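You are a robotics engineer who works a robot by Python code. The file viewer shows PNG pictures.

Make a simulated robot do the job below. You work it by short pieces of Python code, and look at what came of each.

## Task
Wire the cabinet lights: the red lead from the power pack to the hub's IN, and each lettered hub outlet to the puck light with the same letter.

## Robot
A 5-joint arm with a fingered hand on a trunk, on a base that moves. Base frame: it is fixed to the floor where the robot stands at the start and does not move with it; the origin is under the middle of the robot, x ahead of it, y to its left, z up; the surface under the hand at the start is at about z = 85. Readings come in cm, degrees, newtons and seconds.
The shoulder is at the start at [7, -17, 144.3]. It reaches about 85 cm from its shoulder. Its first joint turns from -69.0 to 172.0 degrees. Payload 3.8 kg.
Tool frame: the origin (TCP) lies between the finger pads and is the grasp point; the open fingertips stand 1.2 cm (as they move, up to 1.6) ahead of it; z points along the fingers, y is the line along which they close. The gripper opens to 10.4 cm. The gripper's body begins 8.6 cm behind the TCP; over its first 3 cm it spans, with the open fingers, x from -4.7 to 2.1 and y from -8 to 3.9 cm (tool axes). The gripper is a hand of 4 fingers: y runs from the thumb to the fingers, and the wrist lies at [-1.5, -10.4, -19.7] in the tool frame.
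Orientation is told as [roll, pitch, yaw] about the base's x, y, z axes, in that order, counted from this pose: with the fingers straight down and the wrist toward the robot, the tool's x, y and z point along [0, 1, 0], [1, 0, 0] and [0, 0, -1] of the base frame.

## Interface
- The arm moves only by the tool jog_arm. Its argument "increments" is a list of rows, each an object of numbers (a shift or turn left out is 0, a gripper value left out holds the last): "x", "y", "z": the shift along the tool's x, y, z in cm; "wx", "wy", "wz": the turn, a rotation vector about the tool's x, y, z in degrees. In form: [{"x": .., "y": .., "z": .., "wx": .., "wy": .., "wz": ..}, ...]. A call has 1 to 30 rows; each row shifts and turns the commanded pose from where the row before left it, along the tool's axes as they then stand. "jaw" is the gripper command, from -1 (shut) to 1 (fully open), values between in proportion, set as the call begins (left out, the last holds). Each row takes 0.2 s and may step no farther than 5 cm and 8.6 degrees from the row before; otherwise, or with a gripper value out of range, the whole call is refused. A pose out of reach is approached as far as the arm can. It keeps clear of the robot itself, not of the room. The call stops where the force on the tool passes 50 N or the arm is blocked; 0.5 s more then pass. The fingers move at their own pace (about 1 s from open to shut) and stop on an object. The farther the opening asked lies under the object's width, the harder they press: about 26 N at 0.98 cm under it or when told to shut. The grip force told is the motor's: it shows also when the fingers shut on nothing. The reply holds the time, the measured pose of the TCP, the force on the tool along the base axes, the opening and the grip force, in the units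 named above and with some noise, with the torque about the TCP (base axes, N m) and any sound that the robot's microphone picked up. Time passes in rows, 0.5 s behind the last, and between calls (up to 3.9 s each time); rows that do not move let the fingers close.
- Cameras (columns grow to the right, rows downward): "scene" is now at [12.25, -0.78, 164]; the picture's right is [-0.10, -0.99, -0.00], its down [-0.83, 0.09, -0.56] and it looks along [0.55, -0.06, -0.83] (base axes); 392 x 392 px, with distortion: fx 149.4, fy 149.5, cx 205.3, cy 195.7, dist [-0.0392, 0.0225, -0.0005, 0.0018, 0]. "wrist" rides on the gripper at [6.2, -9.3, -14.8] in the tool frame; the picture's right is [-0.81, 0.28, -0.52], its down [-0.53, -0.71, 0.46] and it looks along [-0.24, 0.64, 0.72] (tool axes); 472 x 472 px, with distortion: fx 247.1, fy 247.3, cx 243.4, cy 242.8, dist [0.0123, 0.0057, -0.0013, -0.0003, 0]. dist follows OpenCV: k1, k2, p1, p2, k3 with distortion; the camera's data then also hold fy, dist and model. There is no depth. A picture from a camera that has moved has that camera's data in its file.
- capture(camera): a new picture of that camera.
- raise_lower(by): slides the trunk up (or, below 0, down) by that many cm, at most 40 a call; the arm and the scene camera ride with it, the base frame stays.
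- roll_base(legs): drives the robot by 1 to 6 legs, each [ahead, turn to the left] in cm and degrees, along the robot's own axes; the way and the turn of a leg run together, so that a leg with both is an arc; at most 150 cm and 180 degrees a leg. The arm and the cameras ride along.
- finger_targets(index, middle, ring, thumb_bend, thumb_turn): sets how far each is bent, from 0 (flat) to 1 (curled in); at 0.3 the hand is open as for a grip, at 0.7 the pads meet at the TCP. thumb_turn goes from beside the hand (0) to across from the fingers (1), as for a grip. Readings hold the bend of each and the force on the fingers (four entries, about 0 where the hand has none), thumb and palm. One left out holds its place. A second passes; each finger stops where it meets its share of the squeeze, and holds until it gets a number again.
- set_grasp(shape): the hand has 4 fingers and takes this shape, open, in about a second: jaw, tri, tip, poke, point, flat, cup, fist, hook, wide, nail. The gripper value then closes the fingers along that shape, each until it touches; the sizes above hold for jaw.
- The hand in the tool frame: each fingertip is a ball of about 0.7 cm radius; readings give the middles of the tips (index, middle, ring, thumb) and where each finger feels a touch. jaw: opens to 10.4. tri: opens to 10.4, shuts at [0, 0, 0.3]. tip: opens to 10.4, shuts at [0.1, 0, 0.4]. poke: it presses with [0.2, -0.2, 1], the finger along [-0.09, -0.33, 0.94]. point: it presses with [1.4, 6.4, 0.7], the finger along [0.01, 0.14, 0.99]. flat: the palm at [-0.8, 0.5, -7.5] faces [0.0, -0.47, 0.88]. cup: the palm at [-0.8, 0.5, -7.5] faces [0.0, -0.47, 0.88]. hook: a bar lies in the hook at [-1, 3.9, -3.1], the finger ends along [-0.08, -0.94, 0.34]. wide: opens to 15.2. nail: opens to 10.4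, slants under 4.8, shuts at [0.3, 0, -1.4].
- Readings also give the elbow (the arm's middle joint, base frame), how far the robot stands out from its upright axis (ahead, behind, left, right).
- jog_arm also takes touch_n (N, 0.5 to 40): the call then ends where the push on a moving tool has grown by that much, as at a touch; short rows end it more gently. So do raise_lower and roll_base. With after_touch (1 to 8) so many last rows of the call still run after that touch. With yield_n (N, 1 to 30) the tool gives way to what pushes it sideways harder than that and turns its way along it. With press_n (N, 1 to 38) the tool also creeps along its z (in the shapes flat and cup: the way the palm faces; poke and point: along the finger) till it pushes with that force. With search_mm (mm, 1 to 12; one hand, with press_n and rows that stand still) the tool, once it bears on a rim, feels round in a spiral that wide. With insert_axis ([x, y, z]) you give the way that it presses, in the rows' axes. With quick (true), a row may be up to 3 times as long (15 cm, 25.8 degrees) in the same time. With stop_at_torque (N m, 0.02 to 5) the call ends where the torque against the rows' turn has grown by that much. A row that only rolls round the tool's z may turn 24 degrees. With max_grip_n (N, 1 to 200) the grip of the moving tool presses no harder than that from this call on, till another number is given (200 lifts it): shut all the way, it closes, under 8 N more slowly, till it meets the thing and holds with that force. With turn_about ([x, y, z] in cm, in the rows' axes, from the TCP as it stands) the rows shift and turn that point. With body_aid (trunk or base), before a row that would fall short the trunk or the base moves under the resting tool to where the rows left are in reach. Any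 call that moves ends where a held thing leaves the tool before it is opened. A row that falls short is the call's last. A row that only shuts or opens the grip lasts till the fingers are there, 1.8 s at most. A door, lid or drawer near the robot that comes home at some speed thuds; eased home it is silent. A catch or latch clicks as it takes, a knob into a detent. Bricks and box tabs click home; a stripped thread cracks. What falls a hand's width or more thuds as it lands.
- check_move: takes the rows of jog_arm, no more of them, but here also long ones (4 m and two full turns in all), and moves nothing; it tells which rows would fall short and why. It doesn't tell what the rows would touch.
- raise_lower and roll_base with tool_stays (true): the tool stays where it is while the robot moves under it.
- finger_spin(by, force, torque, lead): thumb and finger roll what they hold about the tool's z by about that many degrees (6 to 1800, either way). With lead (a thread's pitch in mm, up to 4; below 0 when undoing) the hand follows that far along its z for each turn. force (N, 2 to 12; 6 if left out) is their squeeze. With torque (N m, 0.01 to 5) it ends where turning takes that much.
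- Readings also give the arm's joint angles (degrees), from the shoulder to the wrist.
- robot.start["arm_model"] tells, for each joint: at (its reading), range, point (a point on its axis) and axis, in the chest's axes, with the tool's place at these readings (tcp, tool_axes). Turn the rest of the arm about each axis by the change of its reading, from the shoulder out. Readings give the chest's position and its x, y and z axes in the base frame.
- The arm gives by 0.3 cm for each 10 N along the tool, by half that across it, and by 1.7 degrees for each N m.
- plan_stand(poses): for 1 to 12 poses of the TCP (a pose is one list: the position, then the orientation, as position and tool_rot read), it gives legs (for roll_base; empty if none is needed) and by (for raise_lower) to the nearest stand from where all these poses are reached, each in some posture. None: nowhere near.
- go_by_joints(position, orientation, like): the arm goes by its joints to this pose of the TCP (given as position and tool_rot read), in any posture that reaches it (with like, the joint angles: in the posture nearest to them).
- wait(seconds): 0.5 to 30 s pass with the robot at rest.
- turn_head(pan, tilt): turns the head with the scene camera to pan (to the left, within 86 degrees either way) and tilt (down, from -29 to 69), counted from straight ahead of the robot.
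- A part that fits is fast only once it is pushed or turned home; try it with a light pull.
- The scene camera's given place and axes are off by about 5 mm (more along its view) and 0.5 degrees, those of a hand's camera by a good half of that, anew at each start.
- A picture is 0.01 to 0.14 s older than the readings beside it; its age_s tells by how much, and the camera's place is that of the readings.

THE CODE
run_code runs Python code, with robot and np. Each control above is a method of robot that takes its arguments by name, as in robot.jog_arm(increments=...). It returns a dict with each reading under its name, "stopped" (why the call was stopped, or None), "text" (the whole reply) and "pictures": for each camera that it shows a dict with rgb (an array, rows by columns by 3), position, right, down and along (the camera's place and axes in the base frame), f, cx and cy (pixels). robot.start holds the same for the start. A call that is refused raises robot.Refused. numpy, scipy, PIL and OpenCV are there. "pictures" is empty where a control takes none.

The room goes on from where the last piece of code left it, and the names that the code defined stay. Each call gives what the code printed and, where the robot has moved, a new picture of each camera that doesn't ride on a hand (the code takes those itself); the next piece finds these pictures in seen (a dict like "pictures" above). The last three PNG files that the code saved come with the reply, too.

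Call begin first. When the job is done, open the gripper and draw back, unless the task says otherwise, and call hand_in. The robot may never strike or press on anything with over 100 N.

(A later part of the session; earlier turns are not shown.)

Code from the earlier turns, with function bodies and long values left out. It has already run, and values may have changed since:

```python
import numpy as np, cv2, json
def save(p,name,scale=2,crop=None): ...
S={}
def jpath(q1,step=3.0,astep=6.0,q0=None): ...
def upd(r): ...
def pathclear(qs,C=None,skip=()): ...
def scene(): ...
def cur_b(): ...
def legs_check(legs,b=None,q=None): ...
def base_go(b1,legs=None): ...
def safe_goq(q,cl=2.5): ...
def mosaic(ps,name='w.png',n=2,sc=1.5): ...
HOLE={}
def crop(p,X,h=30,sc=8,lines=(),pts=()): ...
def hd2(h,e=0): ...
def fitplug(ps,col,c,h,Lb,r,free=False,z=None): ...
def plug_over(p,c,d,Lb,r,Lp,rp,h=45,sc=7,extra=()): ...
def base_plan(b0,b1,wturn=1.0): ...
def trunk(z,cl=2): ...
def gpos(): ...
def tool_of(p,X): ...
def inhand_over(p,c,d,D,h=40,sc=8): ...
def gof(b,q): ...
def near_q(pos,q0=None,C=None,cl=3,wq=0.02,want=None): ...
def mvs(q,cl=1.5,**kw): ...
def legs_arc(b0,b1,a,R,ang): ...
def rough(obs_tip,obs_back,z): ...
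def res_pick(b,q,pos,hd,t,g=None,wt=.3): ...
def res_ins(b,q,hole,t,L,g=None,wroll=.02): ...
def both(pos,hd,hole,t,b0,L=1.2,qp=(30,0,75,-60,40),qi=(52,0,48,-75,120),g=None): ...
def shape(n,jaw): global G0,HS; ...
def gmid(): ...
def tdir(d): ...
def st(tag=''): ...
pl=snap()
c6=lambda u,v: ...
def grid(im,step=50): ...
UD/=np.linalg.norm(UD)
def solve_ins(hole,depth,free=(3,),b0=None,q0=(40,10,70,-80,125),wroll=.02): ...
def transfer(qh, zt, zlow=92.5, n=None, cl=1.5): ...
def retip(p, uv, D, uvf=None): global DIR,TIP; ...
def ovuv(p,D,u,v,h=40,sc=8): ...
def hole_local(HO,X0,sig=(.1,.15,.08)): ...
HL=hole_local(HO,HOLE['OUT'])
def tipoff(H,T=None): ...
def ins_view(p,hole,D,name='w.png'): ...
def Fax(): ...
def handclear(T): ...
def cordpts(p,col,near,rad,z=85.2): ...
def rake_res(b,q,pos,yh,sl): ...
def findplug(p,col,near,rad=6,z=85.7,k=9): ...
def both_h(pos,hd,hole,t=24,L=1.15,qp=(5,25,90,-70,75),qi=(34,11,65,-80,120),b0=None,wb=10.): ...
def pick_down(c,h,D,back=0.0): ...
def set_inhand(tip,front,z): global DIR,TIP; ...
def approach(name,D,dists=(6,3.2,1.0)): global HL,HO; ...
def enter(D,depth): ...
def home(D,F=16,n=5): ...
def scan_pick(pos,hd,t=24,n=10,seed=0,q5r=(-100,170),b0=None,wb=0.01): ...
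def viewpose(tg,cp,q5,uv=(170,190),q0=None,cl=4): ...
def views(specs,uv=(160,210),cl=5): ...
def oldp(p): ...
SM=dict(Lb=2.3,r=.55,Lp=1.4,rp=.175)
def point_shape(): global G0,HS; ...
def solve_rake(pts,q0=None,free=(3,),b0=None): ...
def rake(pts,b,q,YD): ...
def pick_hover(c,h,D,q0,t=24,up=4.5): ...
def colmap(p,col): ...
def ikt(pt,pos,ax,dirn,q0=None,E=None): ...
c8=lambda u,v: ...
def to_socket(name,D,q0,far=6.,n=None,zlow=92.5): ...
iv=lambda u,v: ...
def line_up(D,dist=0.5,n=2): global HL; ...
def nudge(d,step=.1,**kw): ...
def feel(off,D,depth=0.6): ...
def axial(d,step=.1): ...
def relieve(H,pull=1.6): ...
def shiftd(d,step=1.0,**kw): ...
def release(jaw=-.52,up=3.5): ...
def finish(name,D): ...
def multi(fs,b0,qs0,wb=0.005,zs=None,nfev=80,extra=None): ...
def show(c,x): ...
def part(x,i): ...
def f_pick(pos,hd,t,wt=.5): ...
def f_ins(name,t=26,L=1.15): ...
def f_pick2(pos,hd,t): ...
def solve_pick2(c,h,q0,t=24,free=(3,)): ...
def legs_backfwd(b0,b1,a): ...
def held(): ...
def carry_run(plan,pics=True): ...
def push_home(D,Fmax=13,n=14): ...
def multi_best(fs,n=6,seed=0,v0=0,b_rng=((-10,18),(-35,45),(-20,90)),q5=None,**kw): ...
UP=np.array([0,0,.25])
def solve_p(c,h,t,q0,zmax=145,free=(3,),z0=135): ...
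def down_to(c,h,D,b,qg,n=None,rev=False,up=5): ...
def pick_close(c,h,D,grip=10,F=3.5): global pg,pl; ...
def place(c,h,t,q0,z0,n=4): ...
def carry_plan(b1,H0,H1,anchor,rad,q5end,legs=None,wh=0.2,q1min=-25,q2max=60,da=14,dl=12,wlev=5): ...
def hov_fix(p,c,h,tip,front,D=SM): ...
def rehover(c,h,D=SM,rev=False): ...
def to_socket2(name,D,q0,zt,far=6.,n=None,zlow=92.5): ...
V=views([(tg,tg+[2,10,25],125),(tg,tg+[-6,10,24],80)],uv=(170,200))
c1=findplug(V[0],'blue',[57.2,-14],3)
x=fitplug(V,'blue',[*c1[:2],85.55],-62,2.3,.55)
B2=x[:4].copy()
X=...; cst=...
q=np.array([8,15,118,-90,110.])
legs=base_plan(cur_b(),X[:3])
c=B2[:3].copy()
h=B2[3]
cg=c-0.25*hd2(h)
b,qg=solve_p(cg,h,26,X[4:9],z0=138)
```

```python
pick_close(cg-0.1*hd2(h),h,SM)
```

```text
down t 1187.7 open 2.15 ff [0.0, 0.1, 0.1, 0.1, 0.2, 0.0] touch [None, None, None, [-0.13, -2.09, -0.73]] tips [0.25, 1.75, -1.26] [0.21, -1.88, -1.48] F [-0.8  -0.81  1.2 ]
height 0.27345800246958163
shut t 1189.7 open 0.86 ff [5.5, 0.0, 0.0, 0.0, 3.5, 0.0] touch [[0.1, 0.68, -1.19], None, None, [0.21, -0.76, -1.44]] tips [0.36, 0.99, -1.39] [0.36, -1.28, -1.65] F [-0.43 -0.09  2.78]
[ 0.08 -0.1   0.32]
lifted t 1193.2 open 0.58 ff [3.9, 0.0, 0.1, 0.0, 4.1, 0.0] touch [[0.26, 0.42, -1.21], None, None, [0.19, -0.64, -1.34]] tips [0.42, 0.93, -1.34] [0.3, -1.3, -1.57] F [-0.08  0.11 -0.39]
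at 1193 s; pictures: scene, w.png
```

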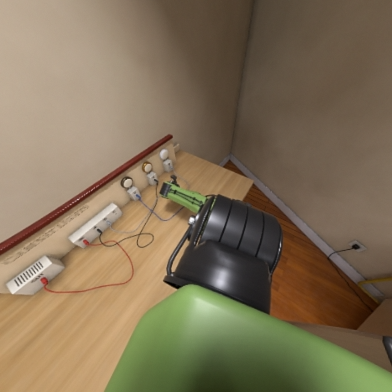

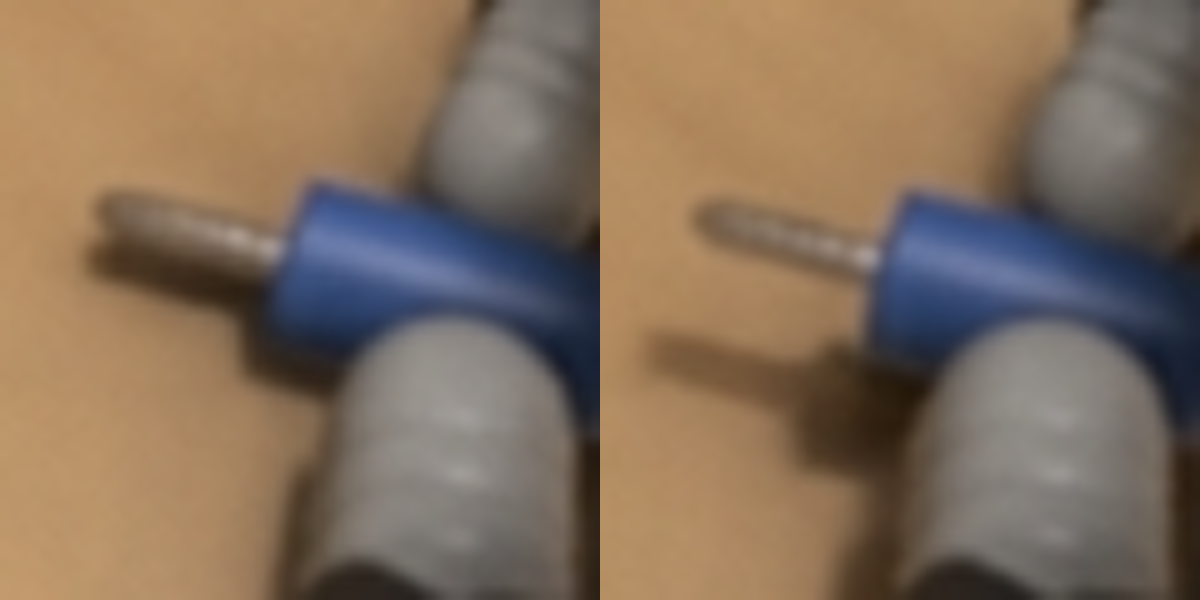

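```python
set_inhand((98,207),(288,257),85.55); retip(pl,c8(96,216),SM,c8(284,265))
HOLE['hC']=np.array(HOLE['hC'])+[0,0.12,0]
to_socket2('hC',SM,[34.6,12,61.7,-77,113],135,n=6)
p=approach('hC',SM,(5.5,3,1.1))
```

```text
tip [ 2.6  -0.23 -0.09] front [ 1.37 -0.16 -0.67] len 1.36 dir [ 0.9  -0.06  0.43]
tip moved [-0.02 -0.05  0.03] len 1.35 dir [ 0.9  -0.06  0.43]
cost 0.25 b [ 13.41  33.92  13.26 135.  ] q [ 36.77  11.78  54.82 -75.15 115.51] roll -33 base [10.8 17.2] {'table': (2.37, 1), 'board': (2.94, 20), 'rail': (2.08, 20), 'hub': (0.58, 13), 'plughB': (2.5, 13)}
[61.  -8.3 92.3] 3.9 0.58
[64.2 -2.5 92.3] 3.7 0.58
[67.5  3.  92. ] 3.8 0.58
[70.7  8.6 92.1] 3.6 0.57
[74.1 14.  92.2] 4.1 0.61
[77.1 19.7 91.8] 4.1 0.62
fine err [ 0.02  0.   -0.02] ang 0.14 F [0.38 0.15 0.4 ] cz 135.14
5.5 [-0.89  0.23] [-5.52  0.03 -0.03]
fine err [0.13 0.   0.11] ang 0.30 F [-0.18 -0.13 -0.1 ] cz 135.14
3 [ 0.04 -0.3 ] [-2.92  0.    0.03]
fine err [-0.01  0.17 -0.05] ang 0.22 F [-1.1  -0.05 -0.7 ] cz 135.14
1.1 [-0.81 -0.43] [-1.04 -0.03 -0.09]
hole [85.88 19.81 88.98] [ 0.04 -0.    0.01] [ 0.6  -0.65 -0.94  0.23  0.48  0.46  0.36 -0.01  0.08]
 t 1212.3 open 0.64 ff [3.5, 0.0, 0.0, 0.0, 3.8, 0.1] touch [[0.32, 0.4, -1.25], None, None, [0.19, -0.78, -1.42]] tips [0.4, 0.97, -1.47] [0.22, -1.3, -1.54] F [ 0.32 -0.38  0.13]
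at 1212 s; pictures: scene, w.png
```

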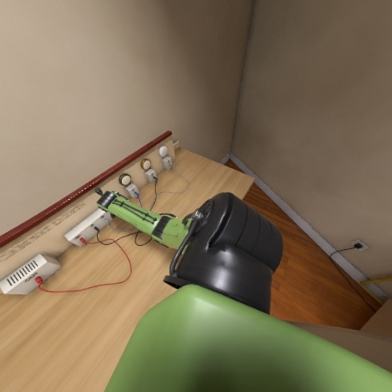

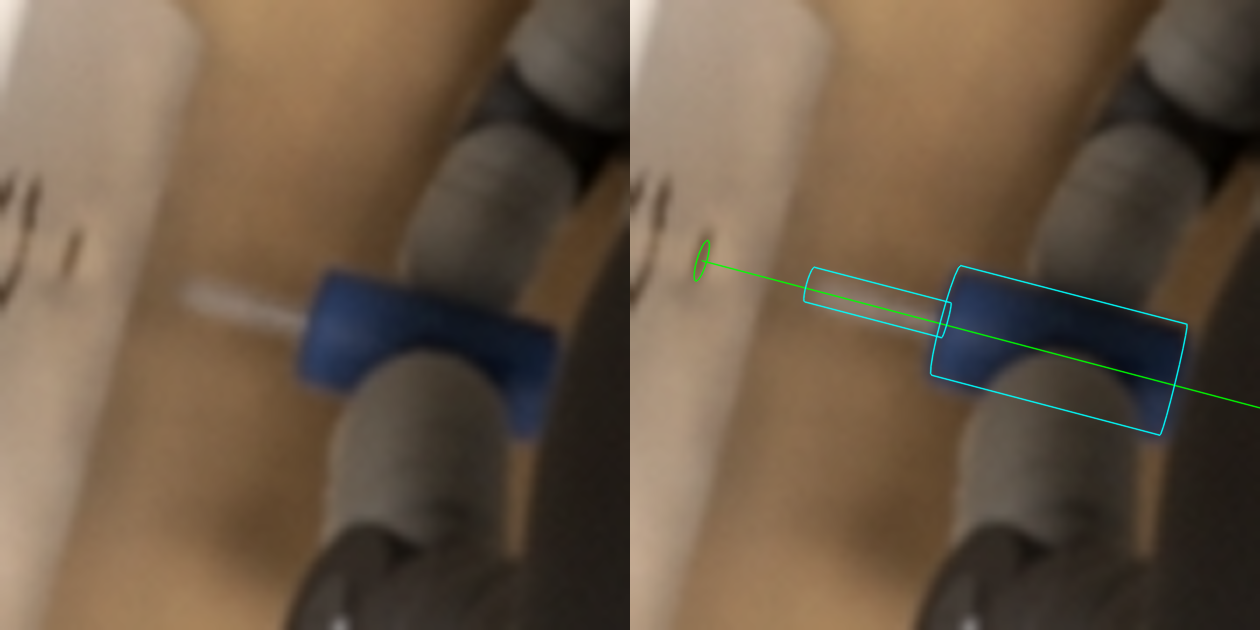

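```python
retip(p,iv(179,292),SM,iv(310,326)); p,off=line_up(SM,dist=.55); print(off,tipoff(HL),S['q'])
```

```text
tip moved [-0.04 -0.06  0.03] len 1.34 dir [ 0.9  -0.06  0.44]
fine err [-0.01  0.11  0.07] ang 0.41 F [-0.1  -0.01 -0.5 ] cz 135.14
seen [-0.22 -0.84] tip-hole [-0.63  0.15  0.05]
fine err [-0.04 -0.1  -0.08] ang 0.43 F [ 0.59  0.08 -0.4 ] cz 135.14
seen [-0.54  0.98] tip-hole [-0.63 -0.14 -0.11]
[-0.63 -0.14 -0.11] [-0.61 -0.07 -0.1 ] [ 32.1  11.9  62.3 -77.7 116.7]
at 1215 s; pictures: scene, w.png
```

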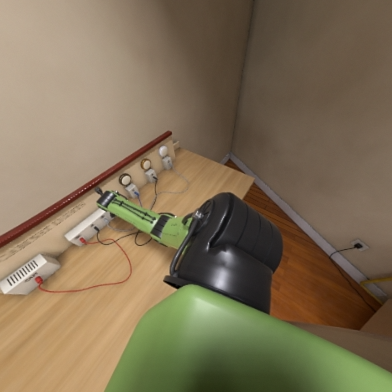

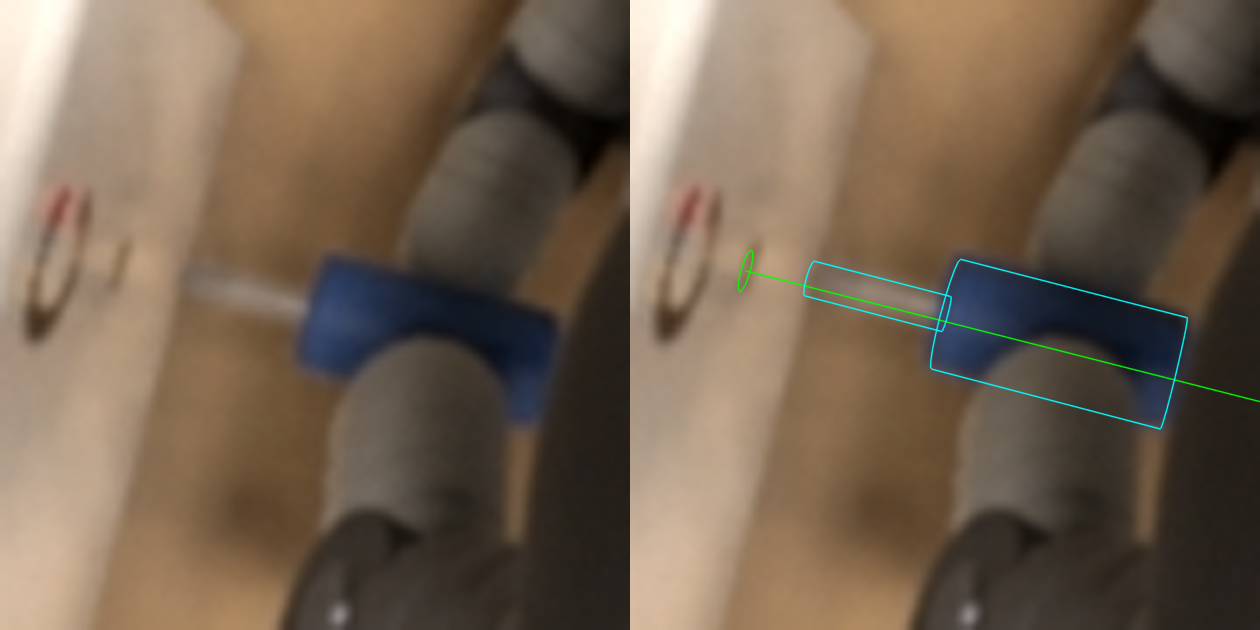

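```python
off=np.array([-0.62,-0.04,-0.09]); p=feel(off,SM)
```

```text
>> stopped in row 13: the force on the tool changed by as much as was asked; the commanded pose now lies on the row's line, as far along as the tool got
STOPPED stopped in row 13: the force on the tool changed by as much as was asked; the commanded pose now lies on the row's line, as far along as the tool got
 t 1219.0 open 0.57 ff [5.6, 0.0, 0.1, 0.0, 5.8, 0.1] touch [[0.27, 0.36, -1.05], None, None, [0.34, -0.65, -1.23]] tips [0.33, 0.94, -1.24] [0.35, -1.22, -1.57] F [-1.07  0.26 -0.26]
advance [ 0.41 -0.03  0.2 ]
at 1219 s; pictures: scene, w.png
```

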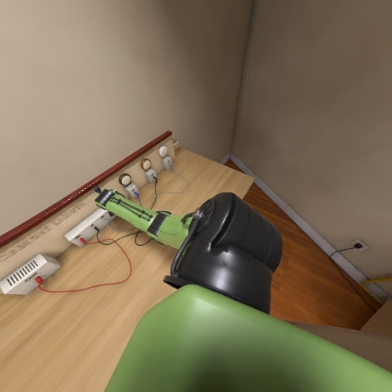

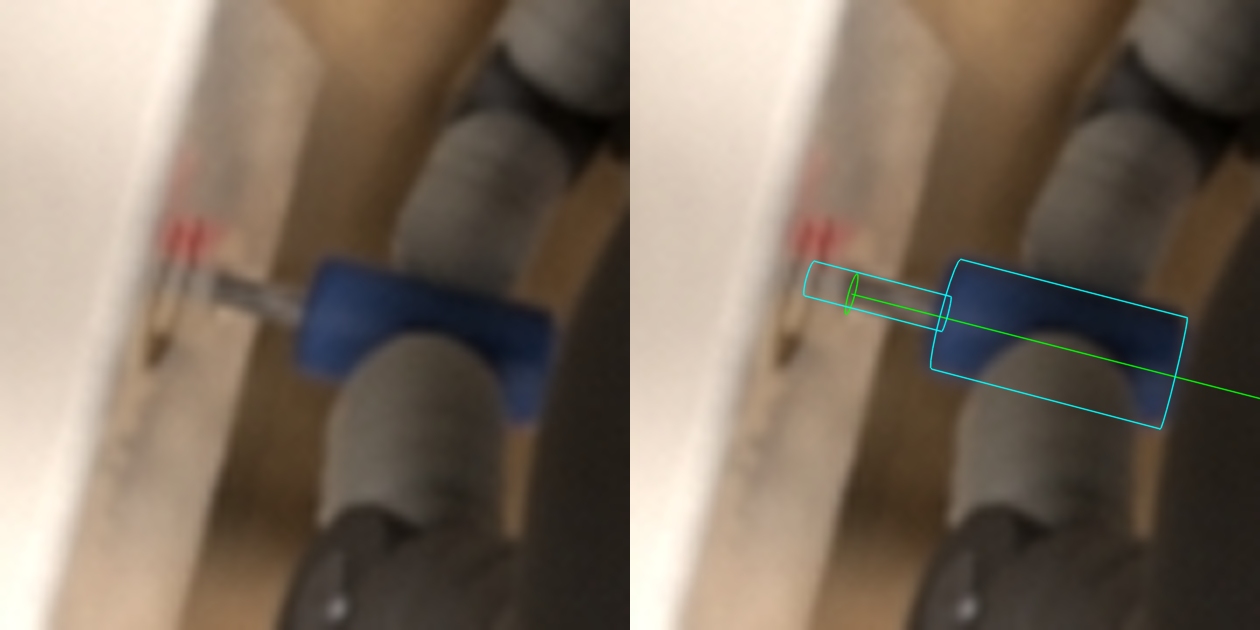

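```python
print(push_home(SM)); print(S['q'])
```

```text
tip [ 0.44 -0.05  0.2 ] F [-2.34  0.4  -0.1 ] open 0.4 18.2 [[0.31, 0.34, -0.91], [0.5, -0.74, -0.91]]
tip [0.59 0.09 0.11] F [-2.88  0.99  0.13] open 0.4 21.8 [[0.31, 0.43, -0.88], [0.54, -0.72, -0.98]]
tip [0.75 0.08 0.23] F [-3.87  1.27  0.69] open 0.4 22.2 [[0.26, 0.41, -0.9], [0.49, -0.66, -1.07]]
tip [0.8  0.04 0.12] F [-6.13  1.2   0.18] open 0.4 22.6 [[0.33, 0.36, -0.87], [0.49, -0.66, -1.01]]
tip [ 1.03 -0.04  0.12] F [-7.18  1.13  0.74] open 0.41 22.7 [[0.36, 0.39, -0.86], [0.54, -0.63, -1.02]]
tip [ 1.2  -0.02  0.14] F [-9.78  1.33  0.87] open 0.4 22.8 [[0.31, 0.47, -0.95], [0.33, -0.62, -0.98]]
tip [ 1.33 -0.04  0.14] F [-7.78  0.1   0.87] open 0.4 23.1 [[0.3, 0.41, -1.0], [0.42, -0.71, -0.94]]
  >> heard: snap
tip [1.48 0.07 0.13] F [-8.54 -0.29  0.13] open 0.41 23.5 [[0.32, 0.47, -0.99], [0.36, -0.6, -1.04]]
tip [1.52 0.09 0.13] F [-8.73 -0.57  0.8 ] open 0.44 23.7 [[0.24, 0.37, -1.01], [0.37, -0.67, -1.01]]
tip [1.45 0.09 0.1 ] F [-11.65   0.82   0.66] open 0.44 23.8 [[0.31, 0.39, -0.93], [0.4, -0.67, -1.04]]
tip [1.45 0.09 0.1 ] F [-11.76  -0.21   0.66] open 0.44 23.8 [[0.29, 0.43, -1.1], [0.36, -0.7, -0.95]]
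tip [1.57 0.07 0.1 ] F [-15.46   0.42   2.28] open 0.44 24.1 [[0.32, 0.36, -1.01], [0.4, -0.67, -1.02]]
True
[ 38.   11.7  52.  -73.4 115.8]
at 1232 s; pictures: scene, w.png
```

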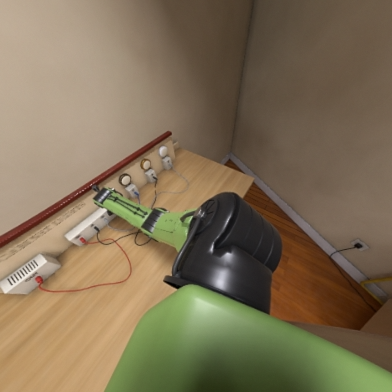

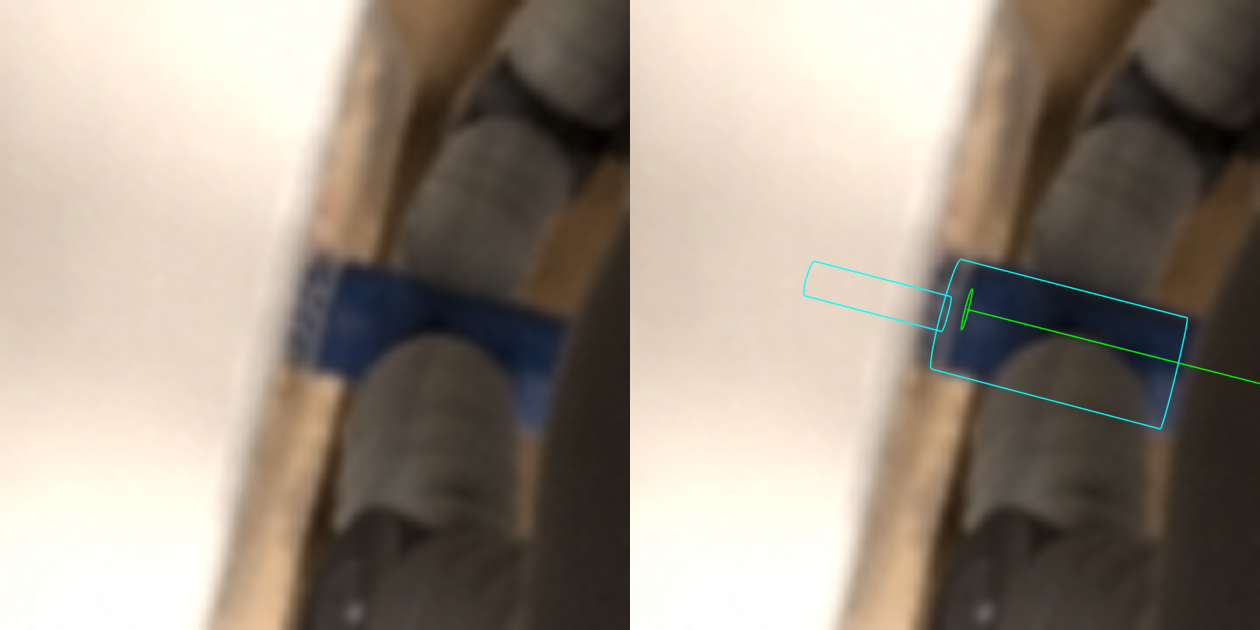

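```python
p=finish('hC',SM)
```

```text
F -15.0 [1.58 0.07 0.11] | F -11.2 [1.5  0.09 0.12] | F -5.2 [1.43 0.08 0.17] | F -2.8 [1.44 0.16 0.16] | F -1.3 [1.38 0.17 0.14] | F -0.1 [1.35 0.12 0.14] | F 0.6 [1.33 0.12 0.13] | F 1.5 [1.33 0.18 0.23] | F 1.7 [1.35 0.19 0.24]
open t 1242.2 open 2.2 ff [0.1, 0.0, 0.1, 0.0, 0.1, 0.0] touch None tips [0.28, 1.81, -1.4] [0.22, -1.84, -1.46] F [ 0.19 -0.14  0.2 ]
fine err [ 0.03 -0.08  0.09] ang 0.10 F [ 0.22 -0.17 -0.4 ] cz 135.13
away t 1244.2 open 2.24 ff [0.0, 0.0, 0.1, 0.1, 0.0, 0.0] touch None tips [0.28, 1.81, -1.4] [0.22, -1.84, -1.46] F [ 0.22 -0.17 -0.4 ]
fine err [ 0.02  0.14 -0.08] ang 0.12 F [ 1.08 -0.56 -0.1 ] cz 135.13
at 1247 s; pictures: scene, w.png
```

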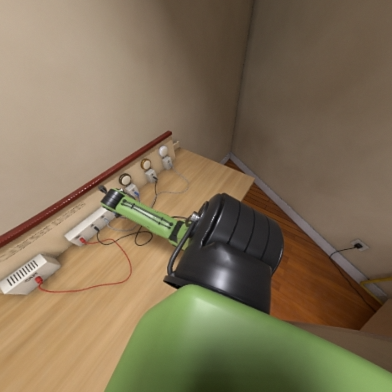

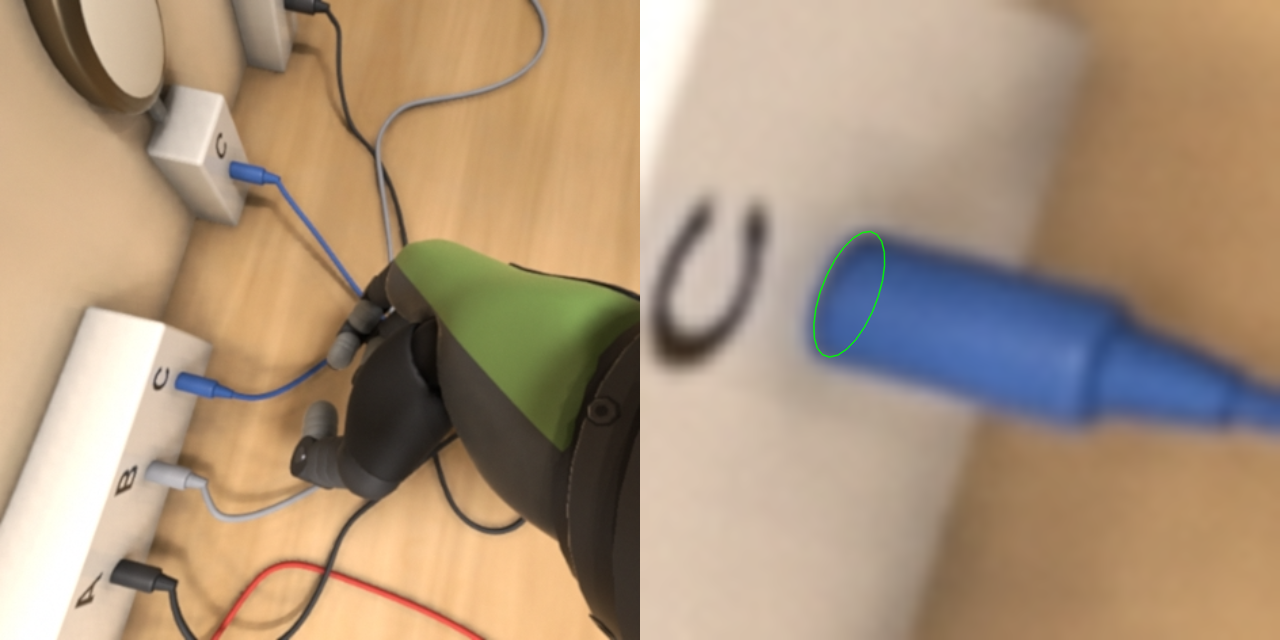

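```python
trunk(143); st(); mvs(near_q(gpos()+[-5,0,3],cl=5),cl=2); trunk(146)
specs=[(np.array([84,28,89.]),np.array([72,30,112.]),110),(np.array([84,47,89.]),np.array([70,42,113.]),80),(np.array([85,-3,89.]),np.array([73,8,112.]),115),(np.array([85,-18,89.]),np.array([72,-2,112.]),115)]
V=views(specs,uv=(170,170),cl=5)
```

```text
t 1248.2 open 2.24 ff [0.0, 0.0, 0.0, 0.0, 0.1, 0.0] touch None tips [0.28, 1.81, -1.4] [0.22, -1.84, -1.46] F [0.37 0.25 0.5 ]
[ 15.68  -0.71  79.99 -74.14 110.  ] [ 72.    30.02 112.  ] (8.05, 8.9)
[ 21.63  -8.5   71.48 -73.35  80.  ] [ 71.74  41.01 112.63] (8.0, 8.9)
[ 12.23  23.03  75.52 -71.31 115.  ] [ 73.16   9.84 110.99] (5.85, 8.9)
[ 10.71  32.93  66.77 -62.74 115.  ] [ 72.5    0.04 110.23] (7.89, 8.9)
at 1259 s; pictures: scene, w.png
```

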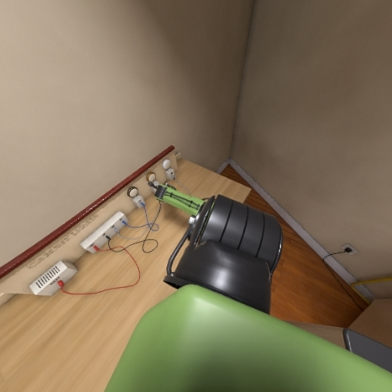

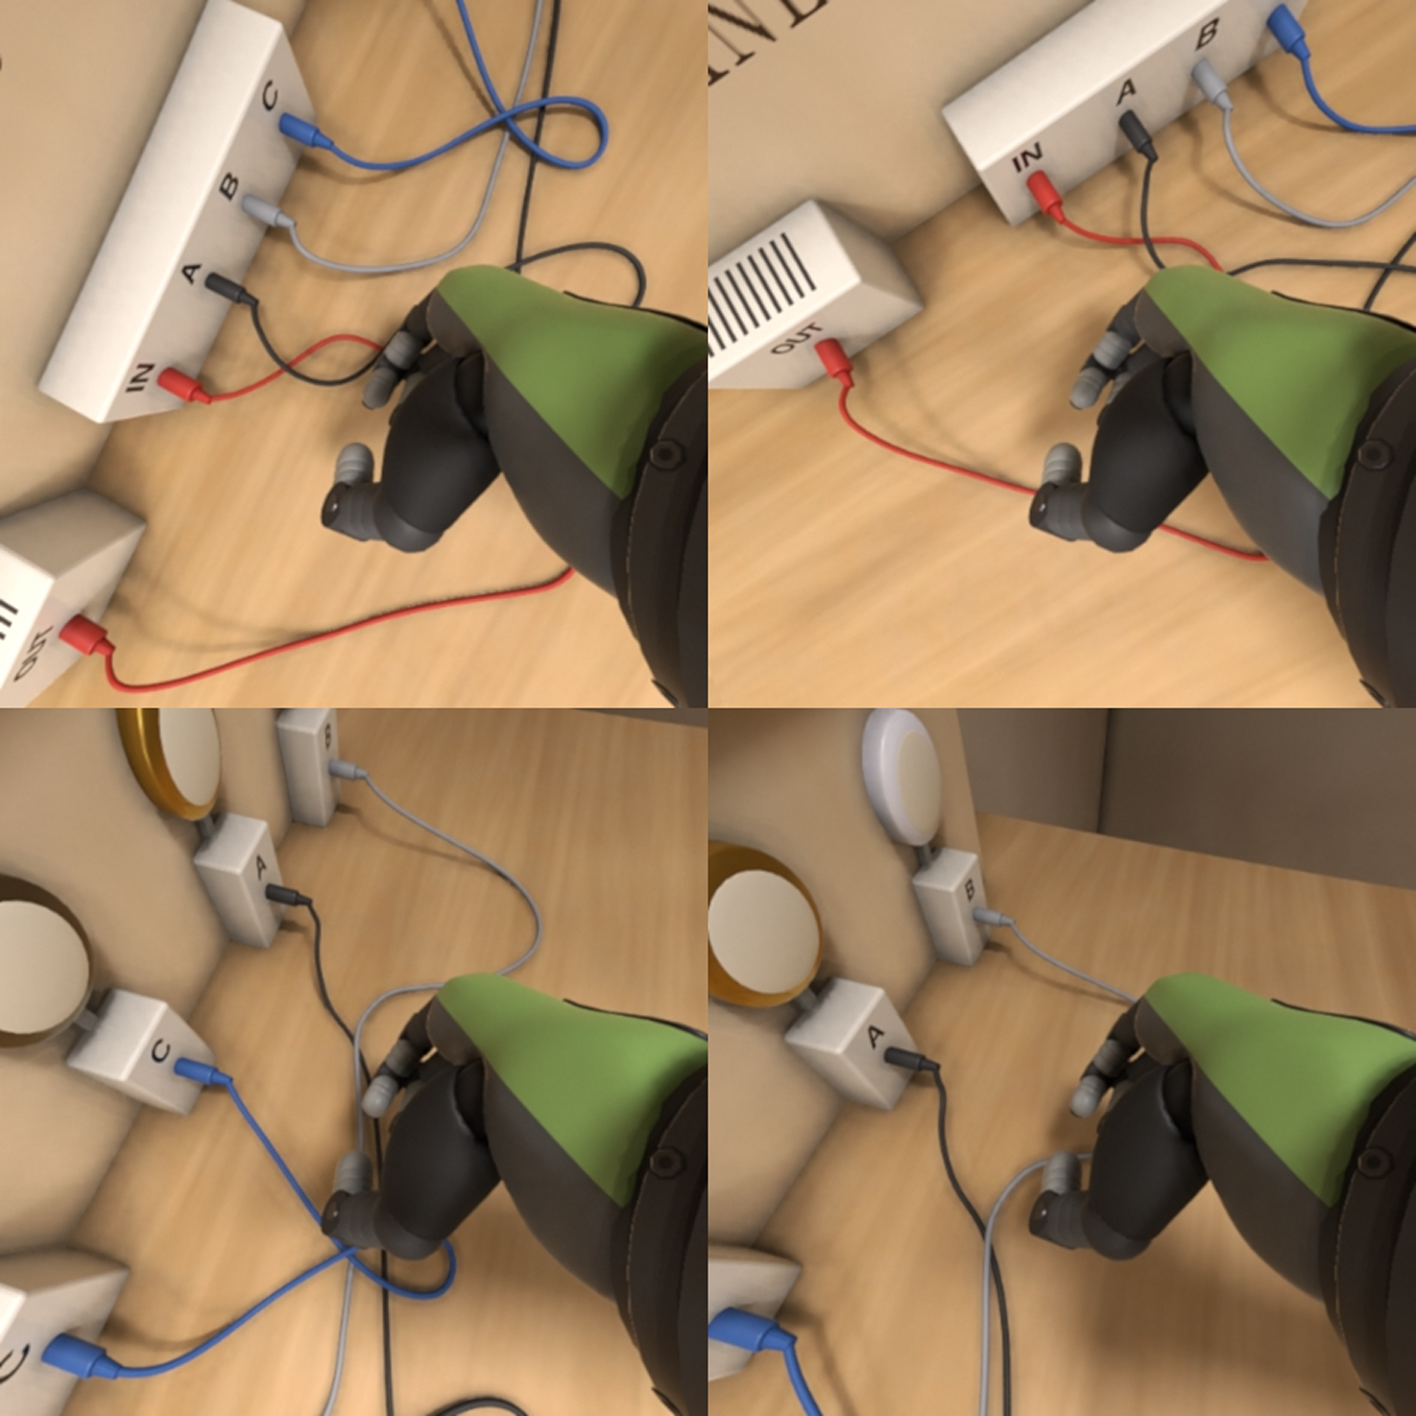

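```python
print(list(HOLE))
ims=[]
for nm,k in (('OUT',0),('IN',0),('hA',0),('hB',0),('hC',0),('lC',2),('lA',3),('lB',3)):
    ims.append(crop(V[k],np.array(HOLE[nm])-1.0*UD,26,7))
mosaic(ims,'s.png',4,1)
safe_goq(np.array([8,15,118,-90,110.]))
upd(robot.set_grasp(shape='jaw')); r=upd(robot.jog_arm(increments=[{},{}],jaw=1)); print(r['opening'],r['finger forces'],r['ft_force'])
base_go(None,legs=[[-20,0]])
upd(robot.turn_head(pan=-25,tilt=45)); upd(robot.wait(seconds=3)); ps=scene(); save(ps,'w.png',3); print(gpos())
```

```text
['OUT', 'IN', 'hA', 'hB', 'hC', 'lC', 'lA', 'lB']
10.32 [0.0, 0.0, 0.0, 0.1, 0.1, 0.0] [1.1, -0.1, -0.2]
legs [[-20.0, 0.0]] clear [11.02 17.34 16.76]
b [ -5.57  29.37  13.23 145.69] None
[ 52.07  16.71 112.48]
at 1269 s; pictures: scene, s.png, w.png
```

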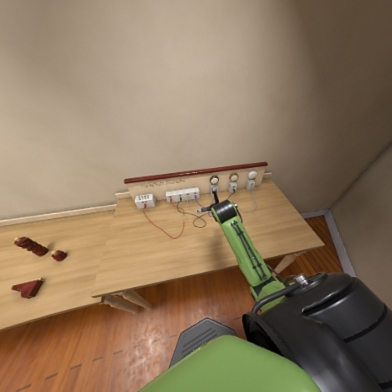

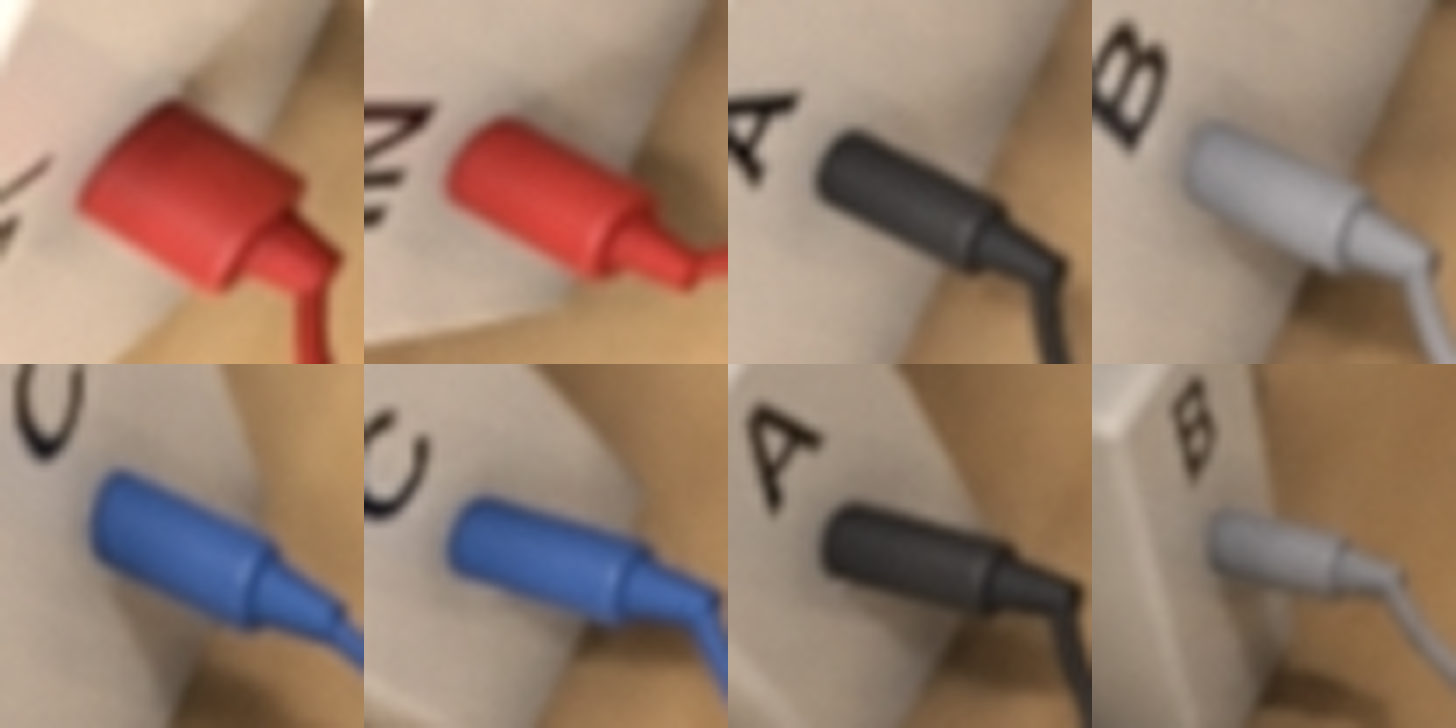

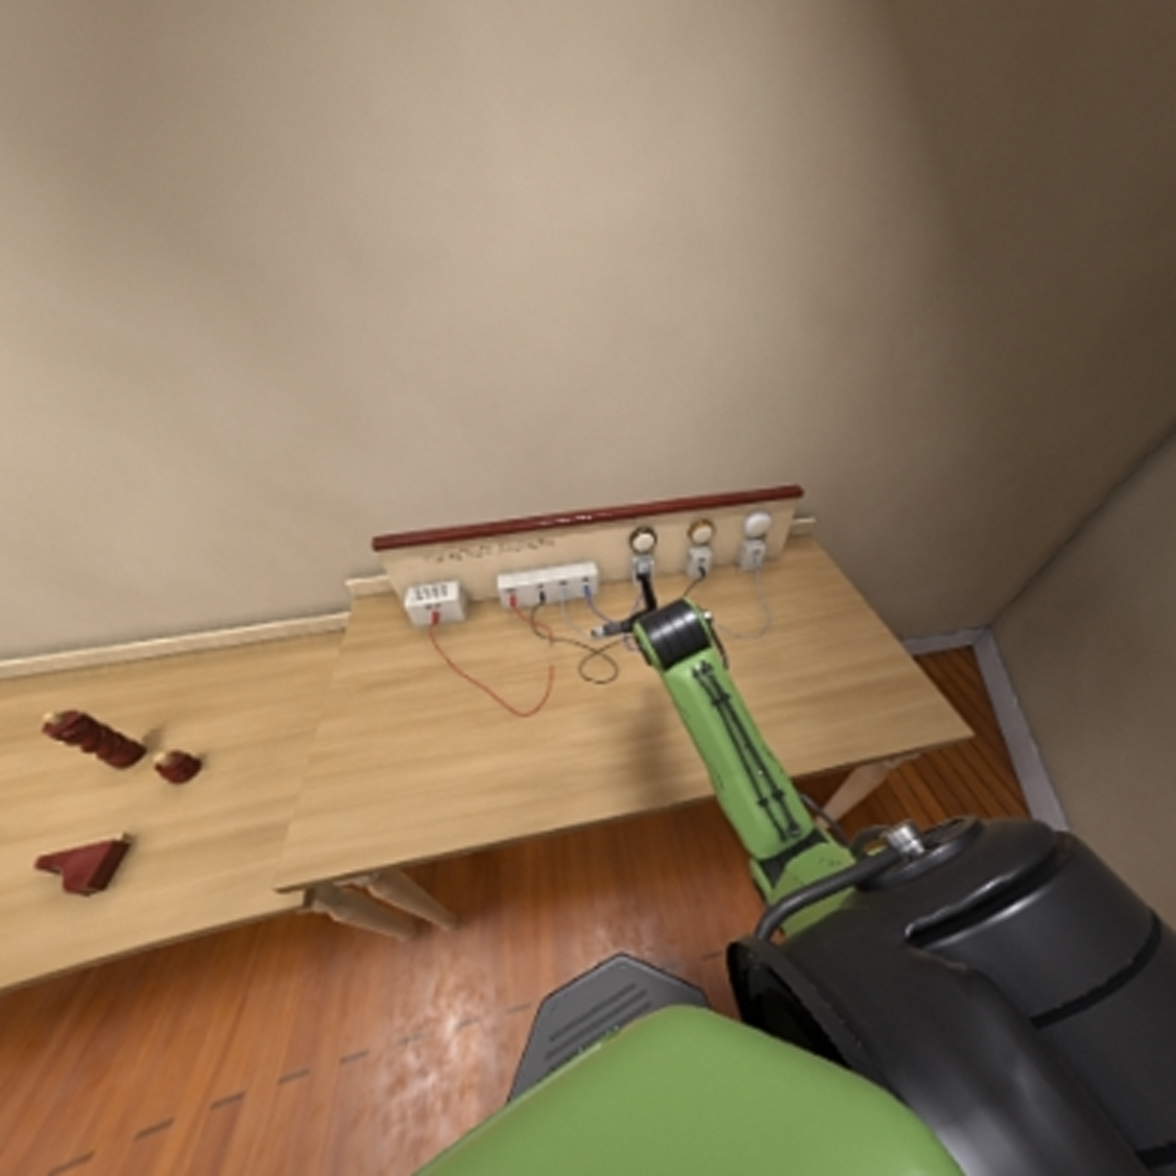

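Request:
hand_in()

```text
Handed in.
```

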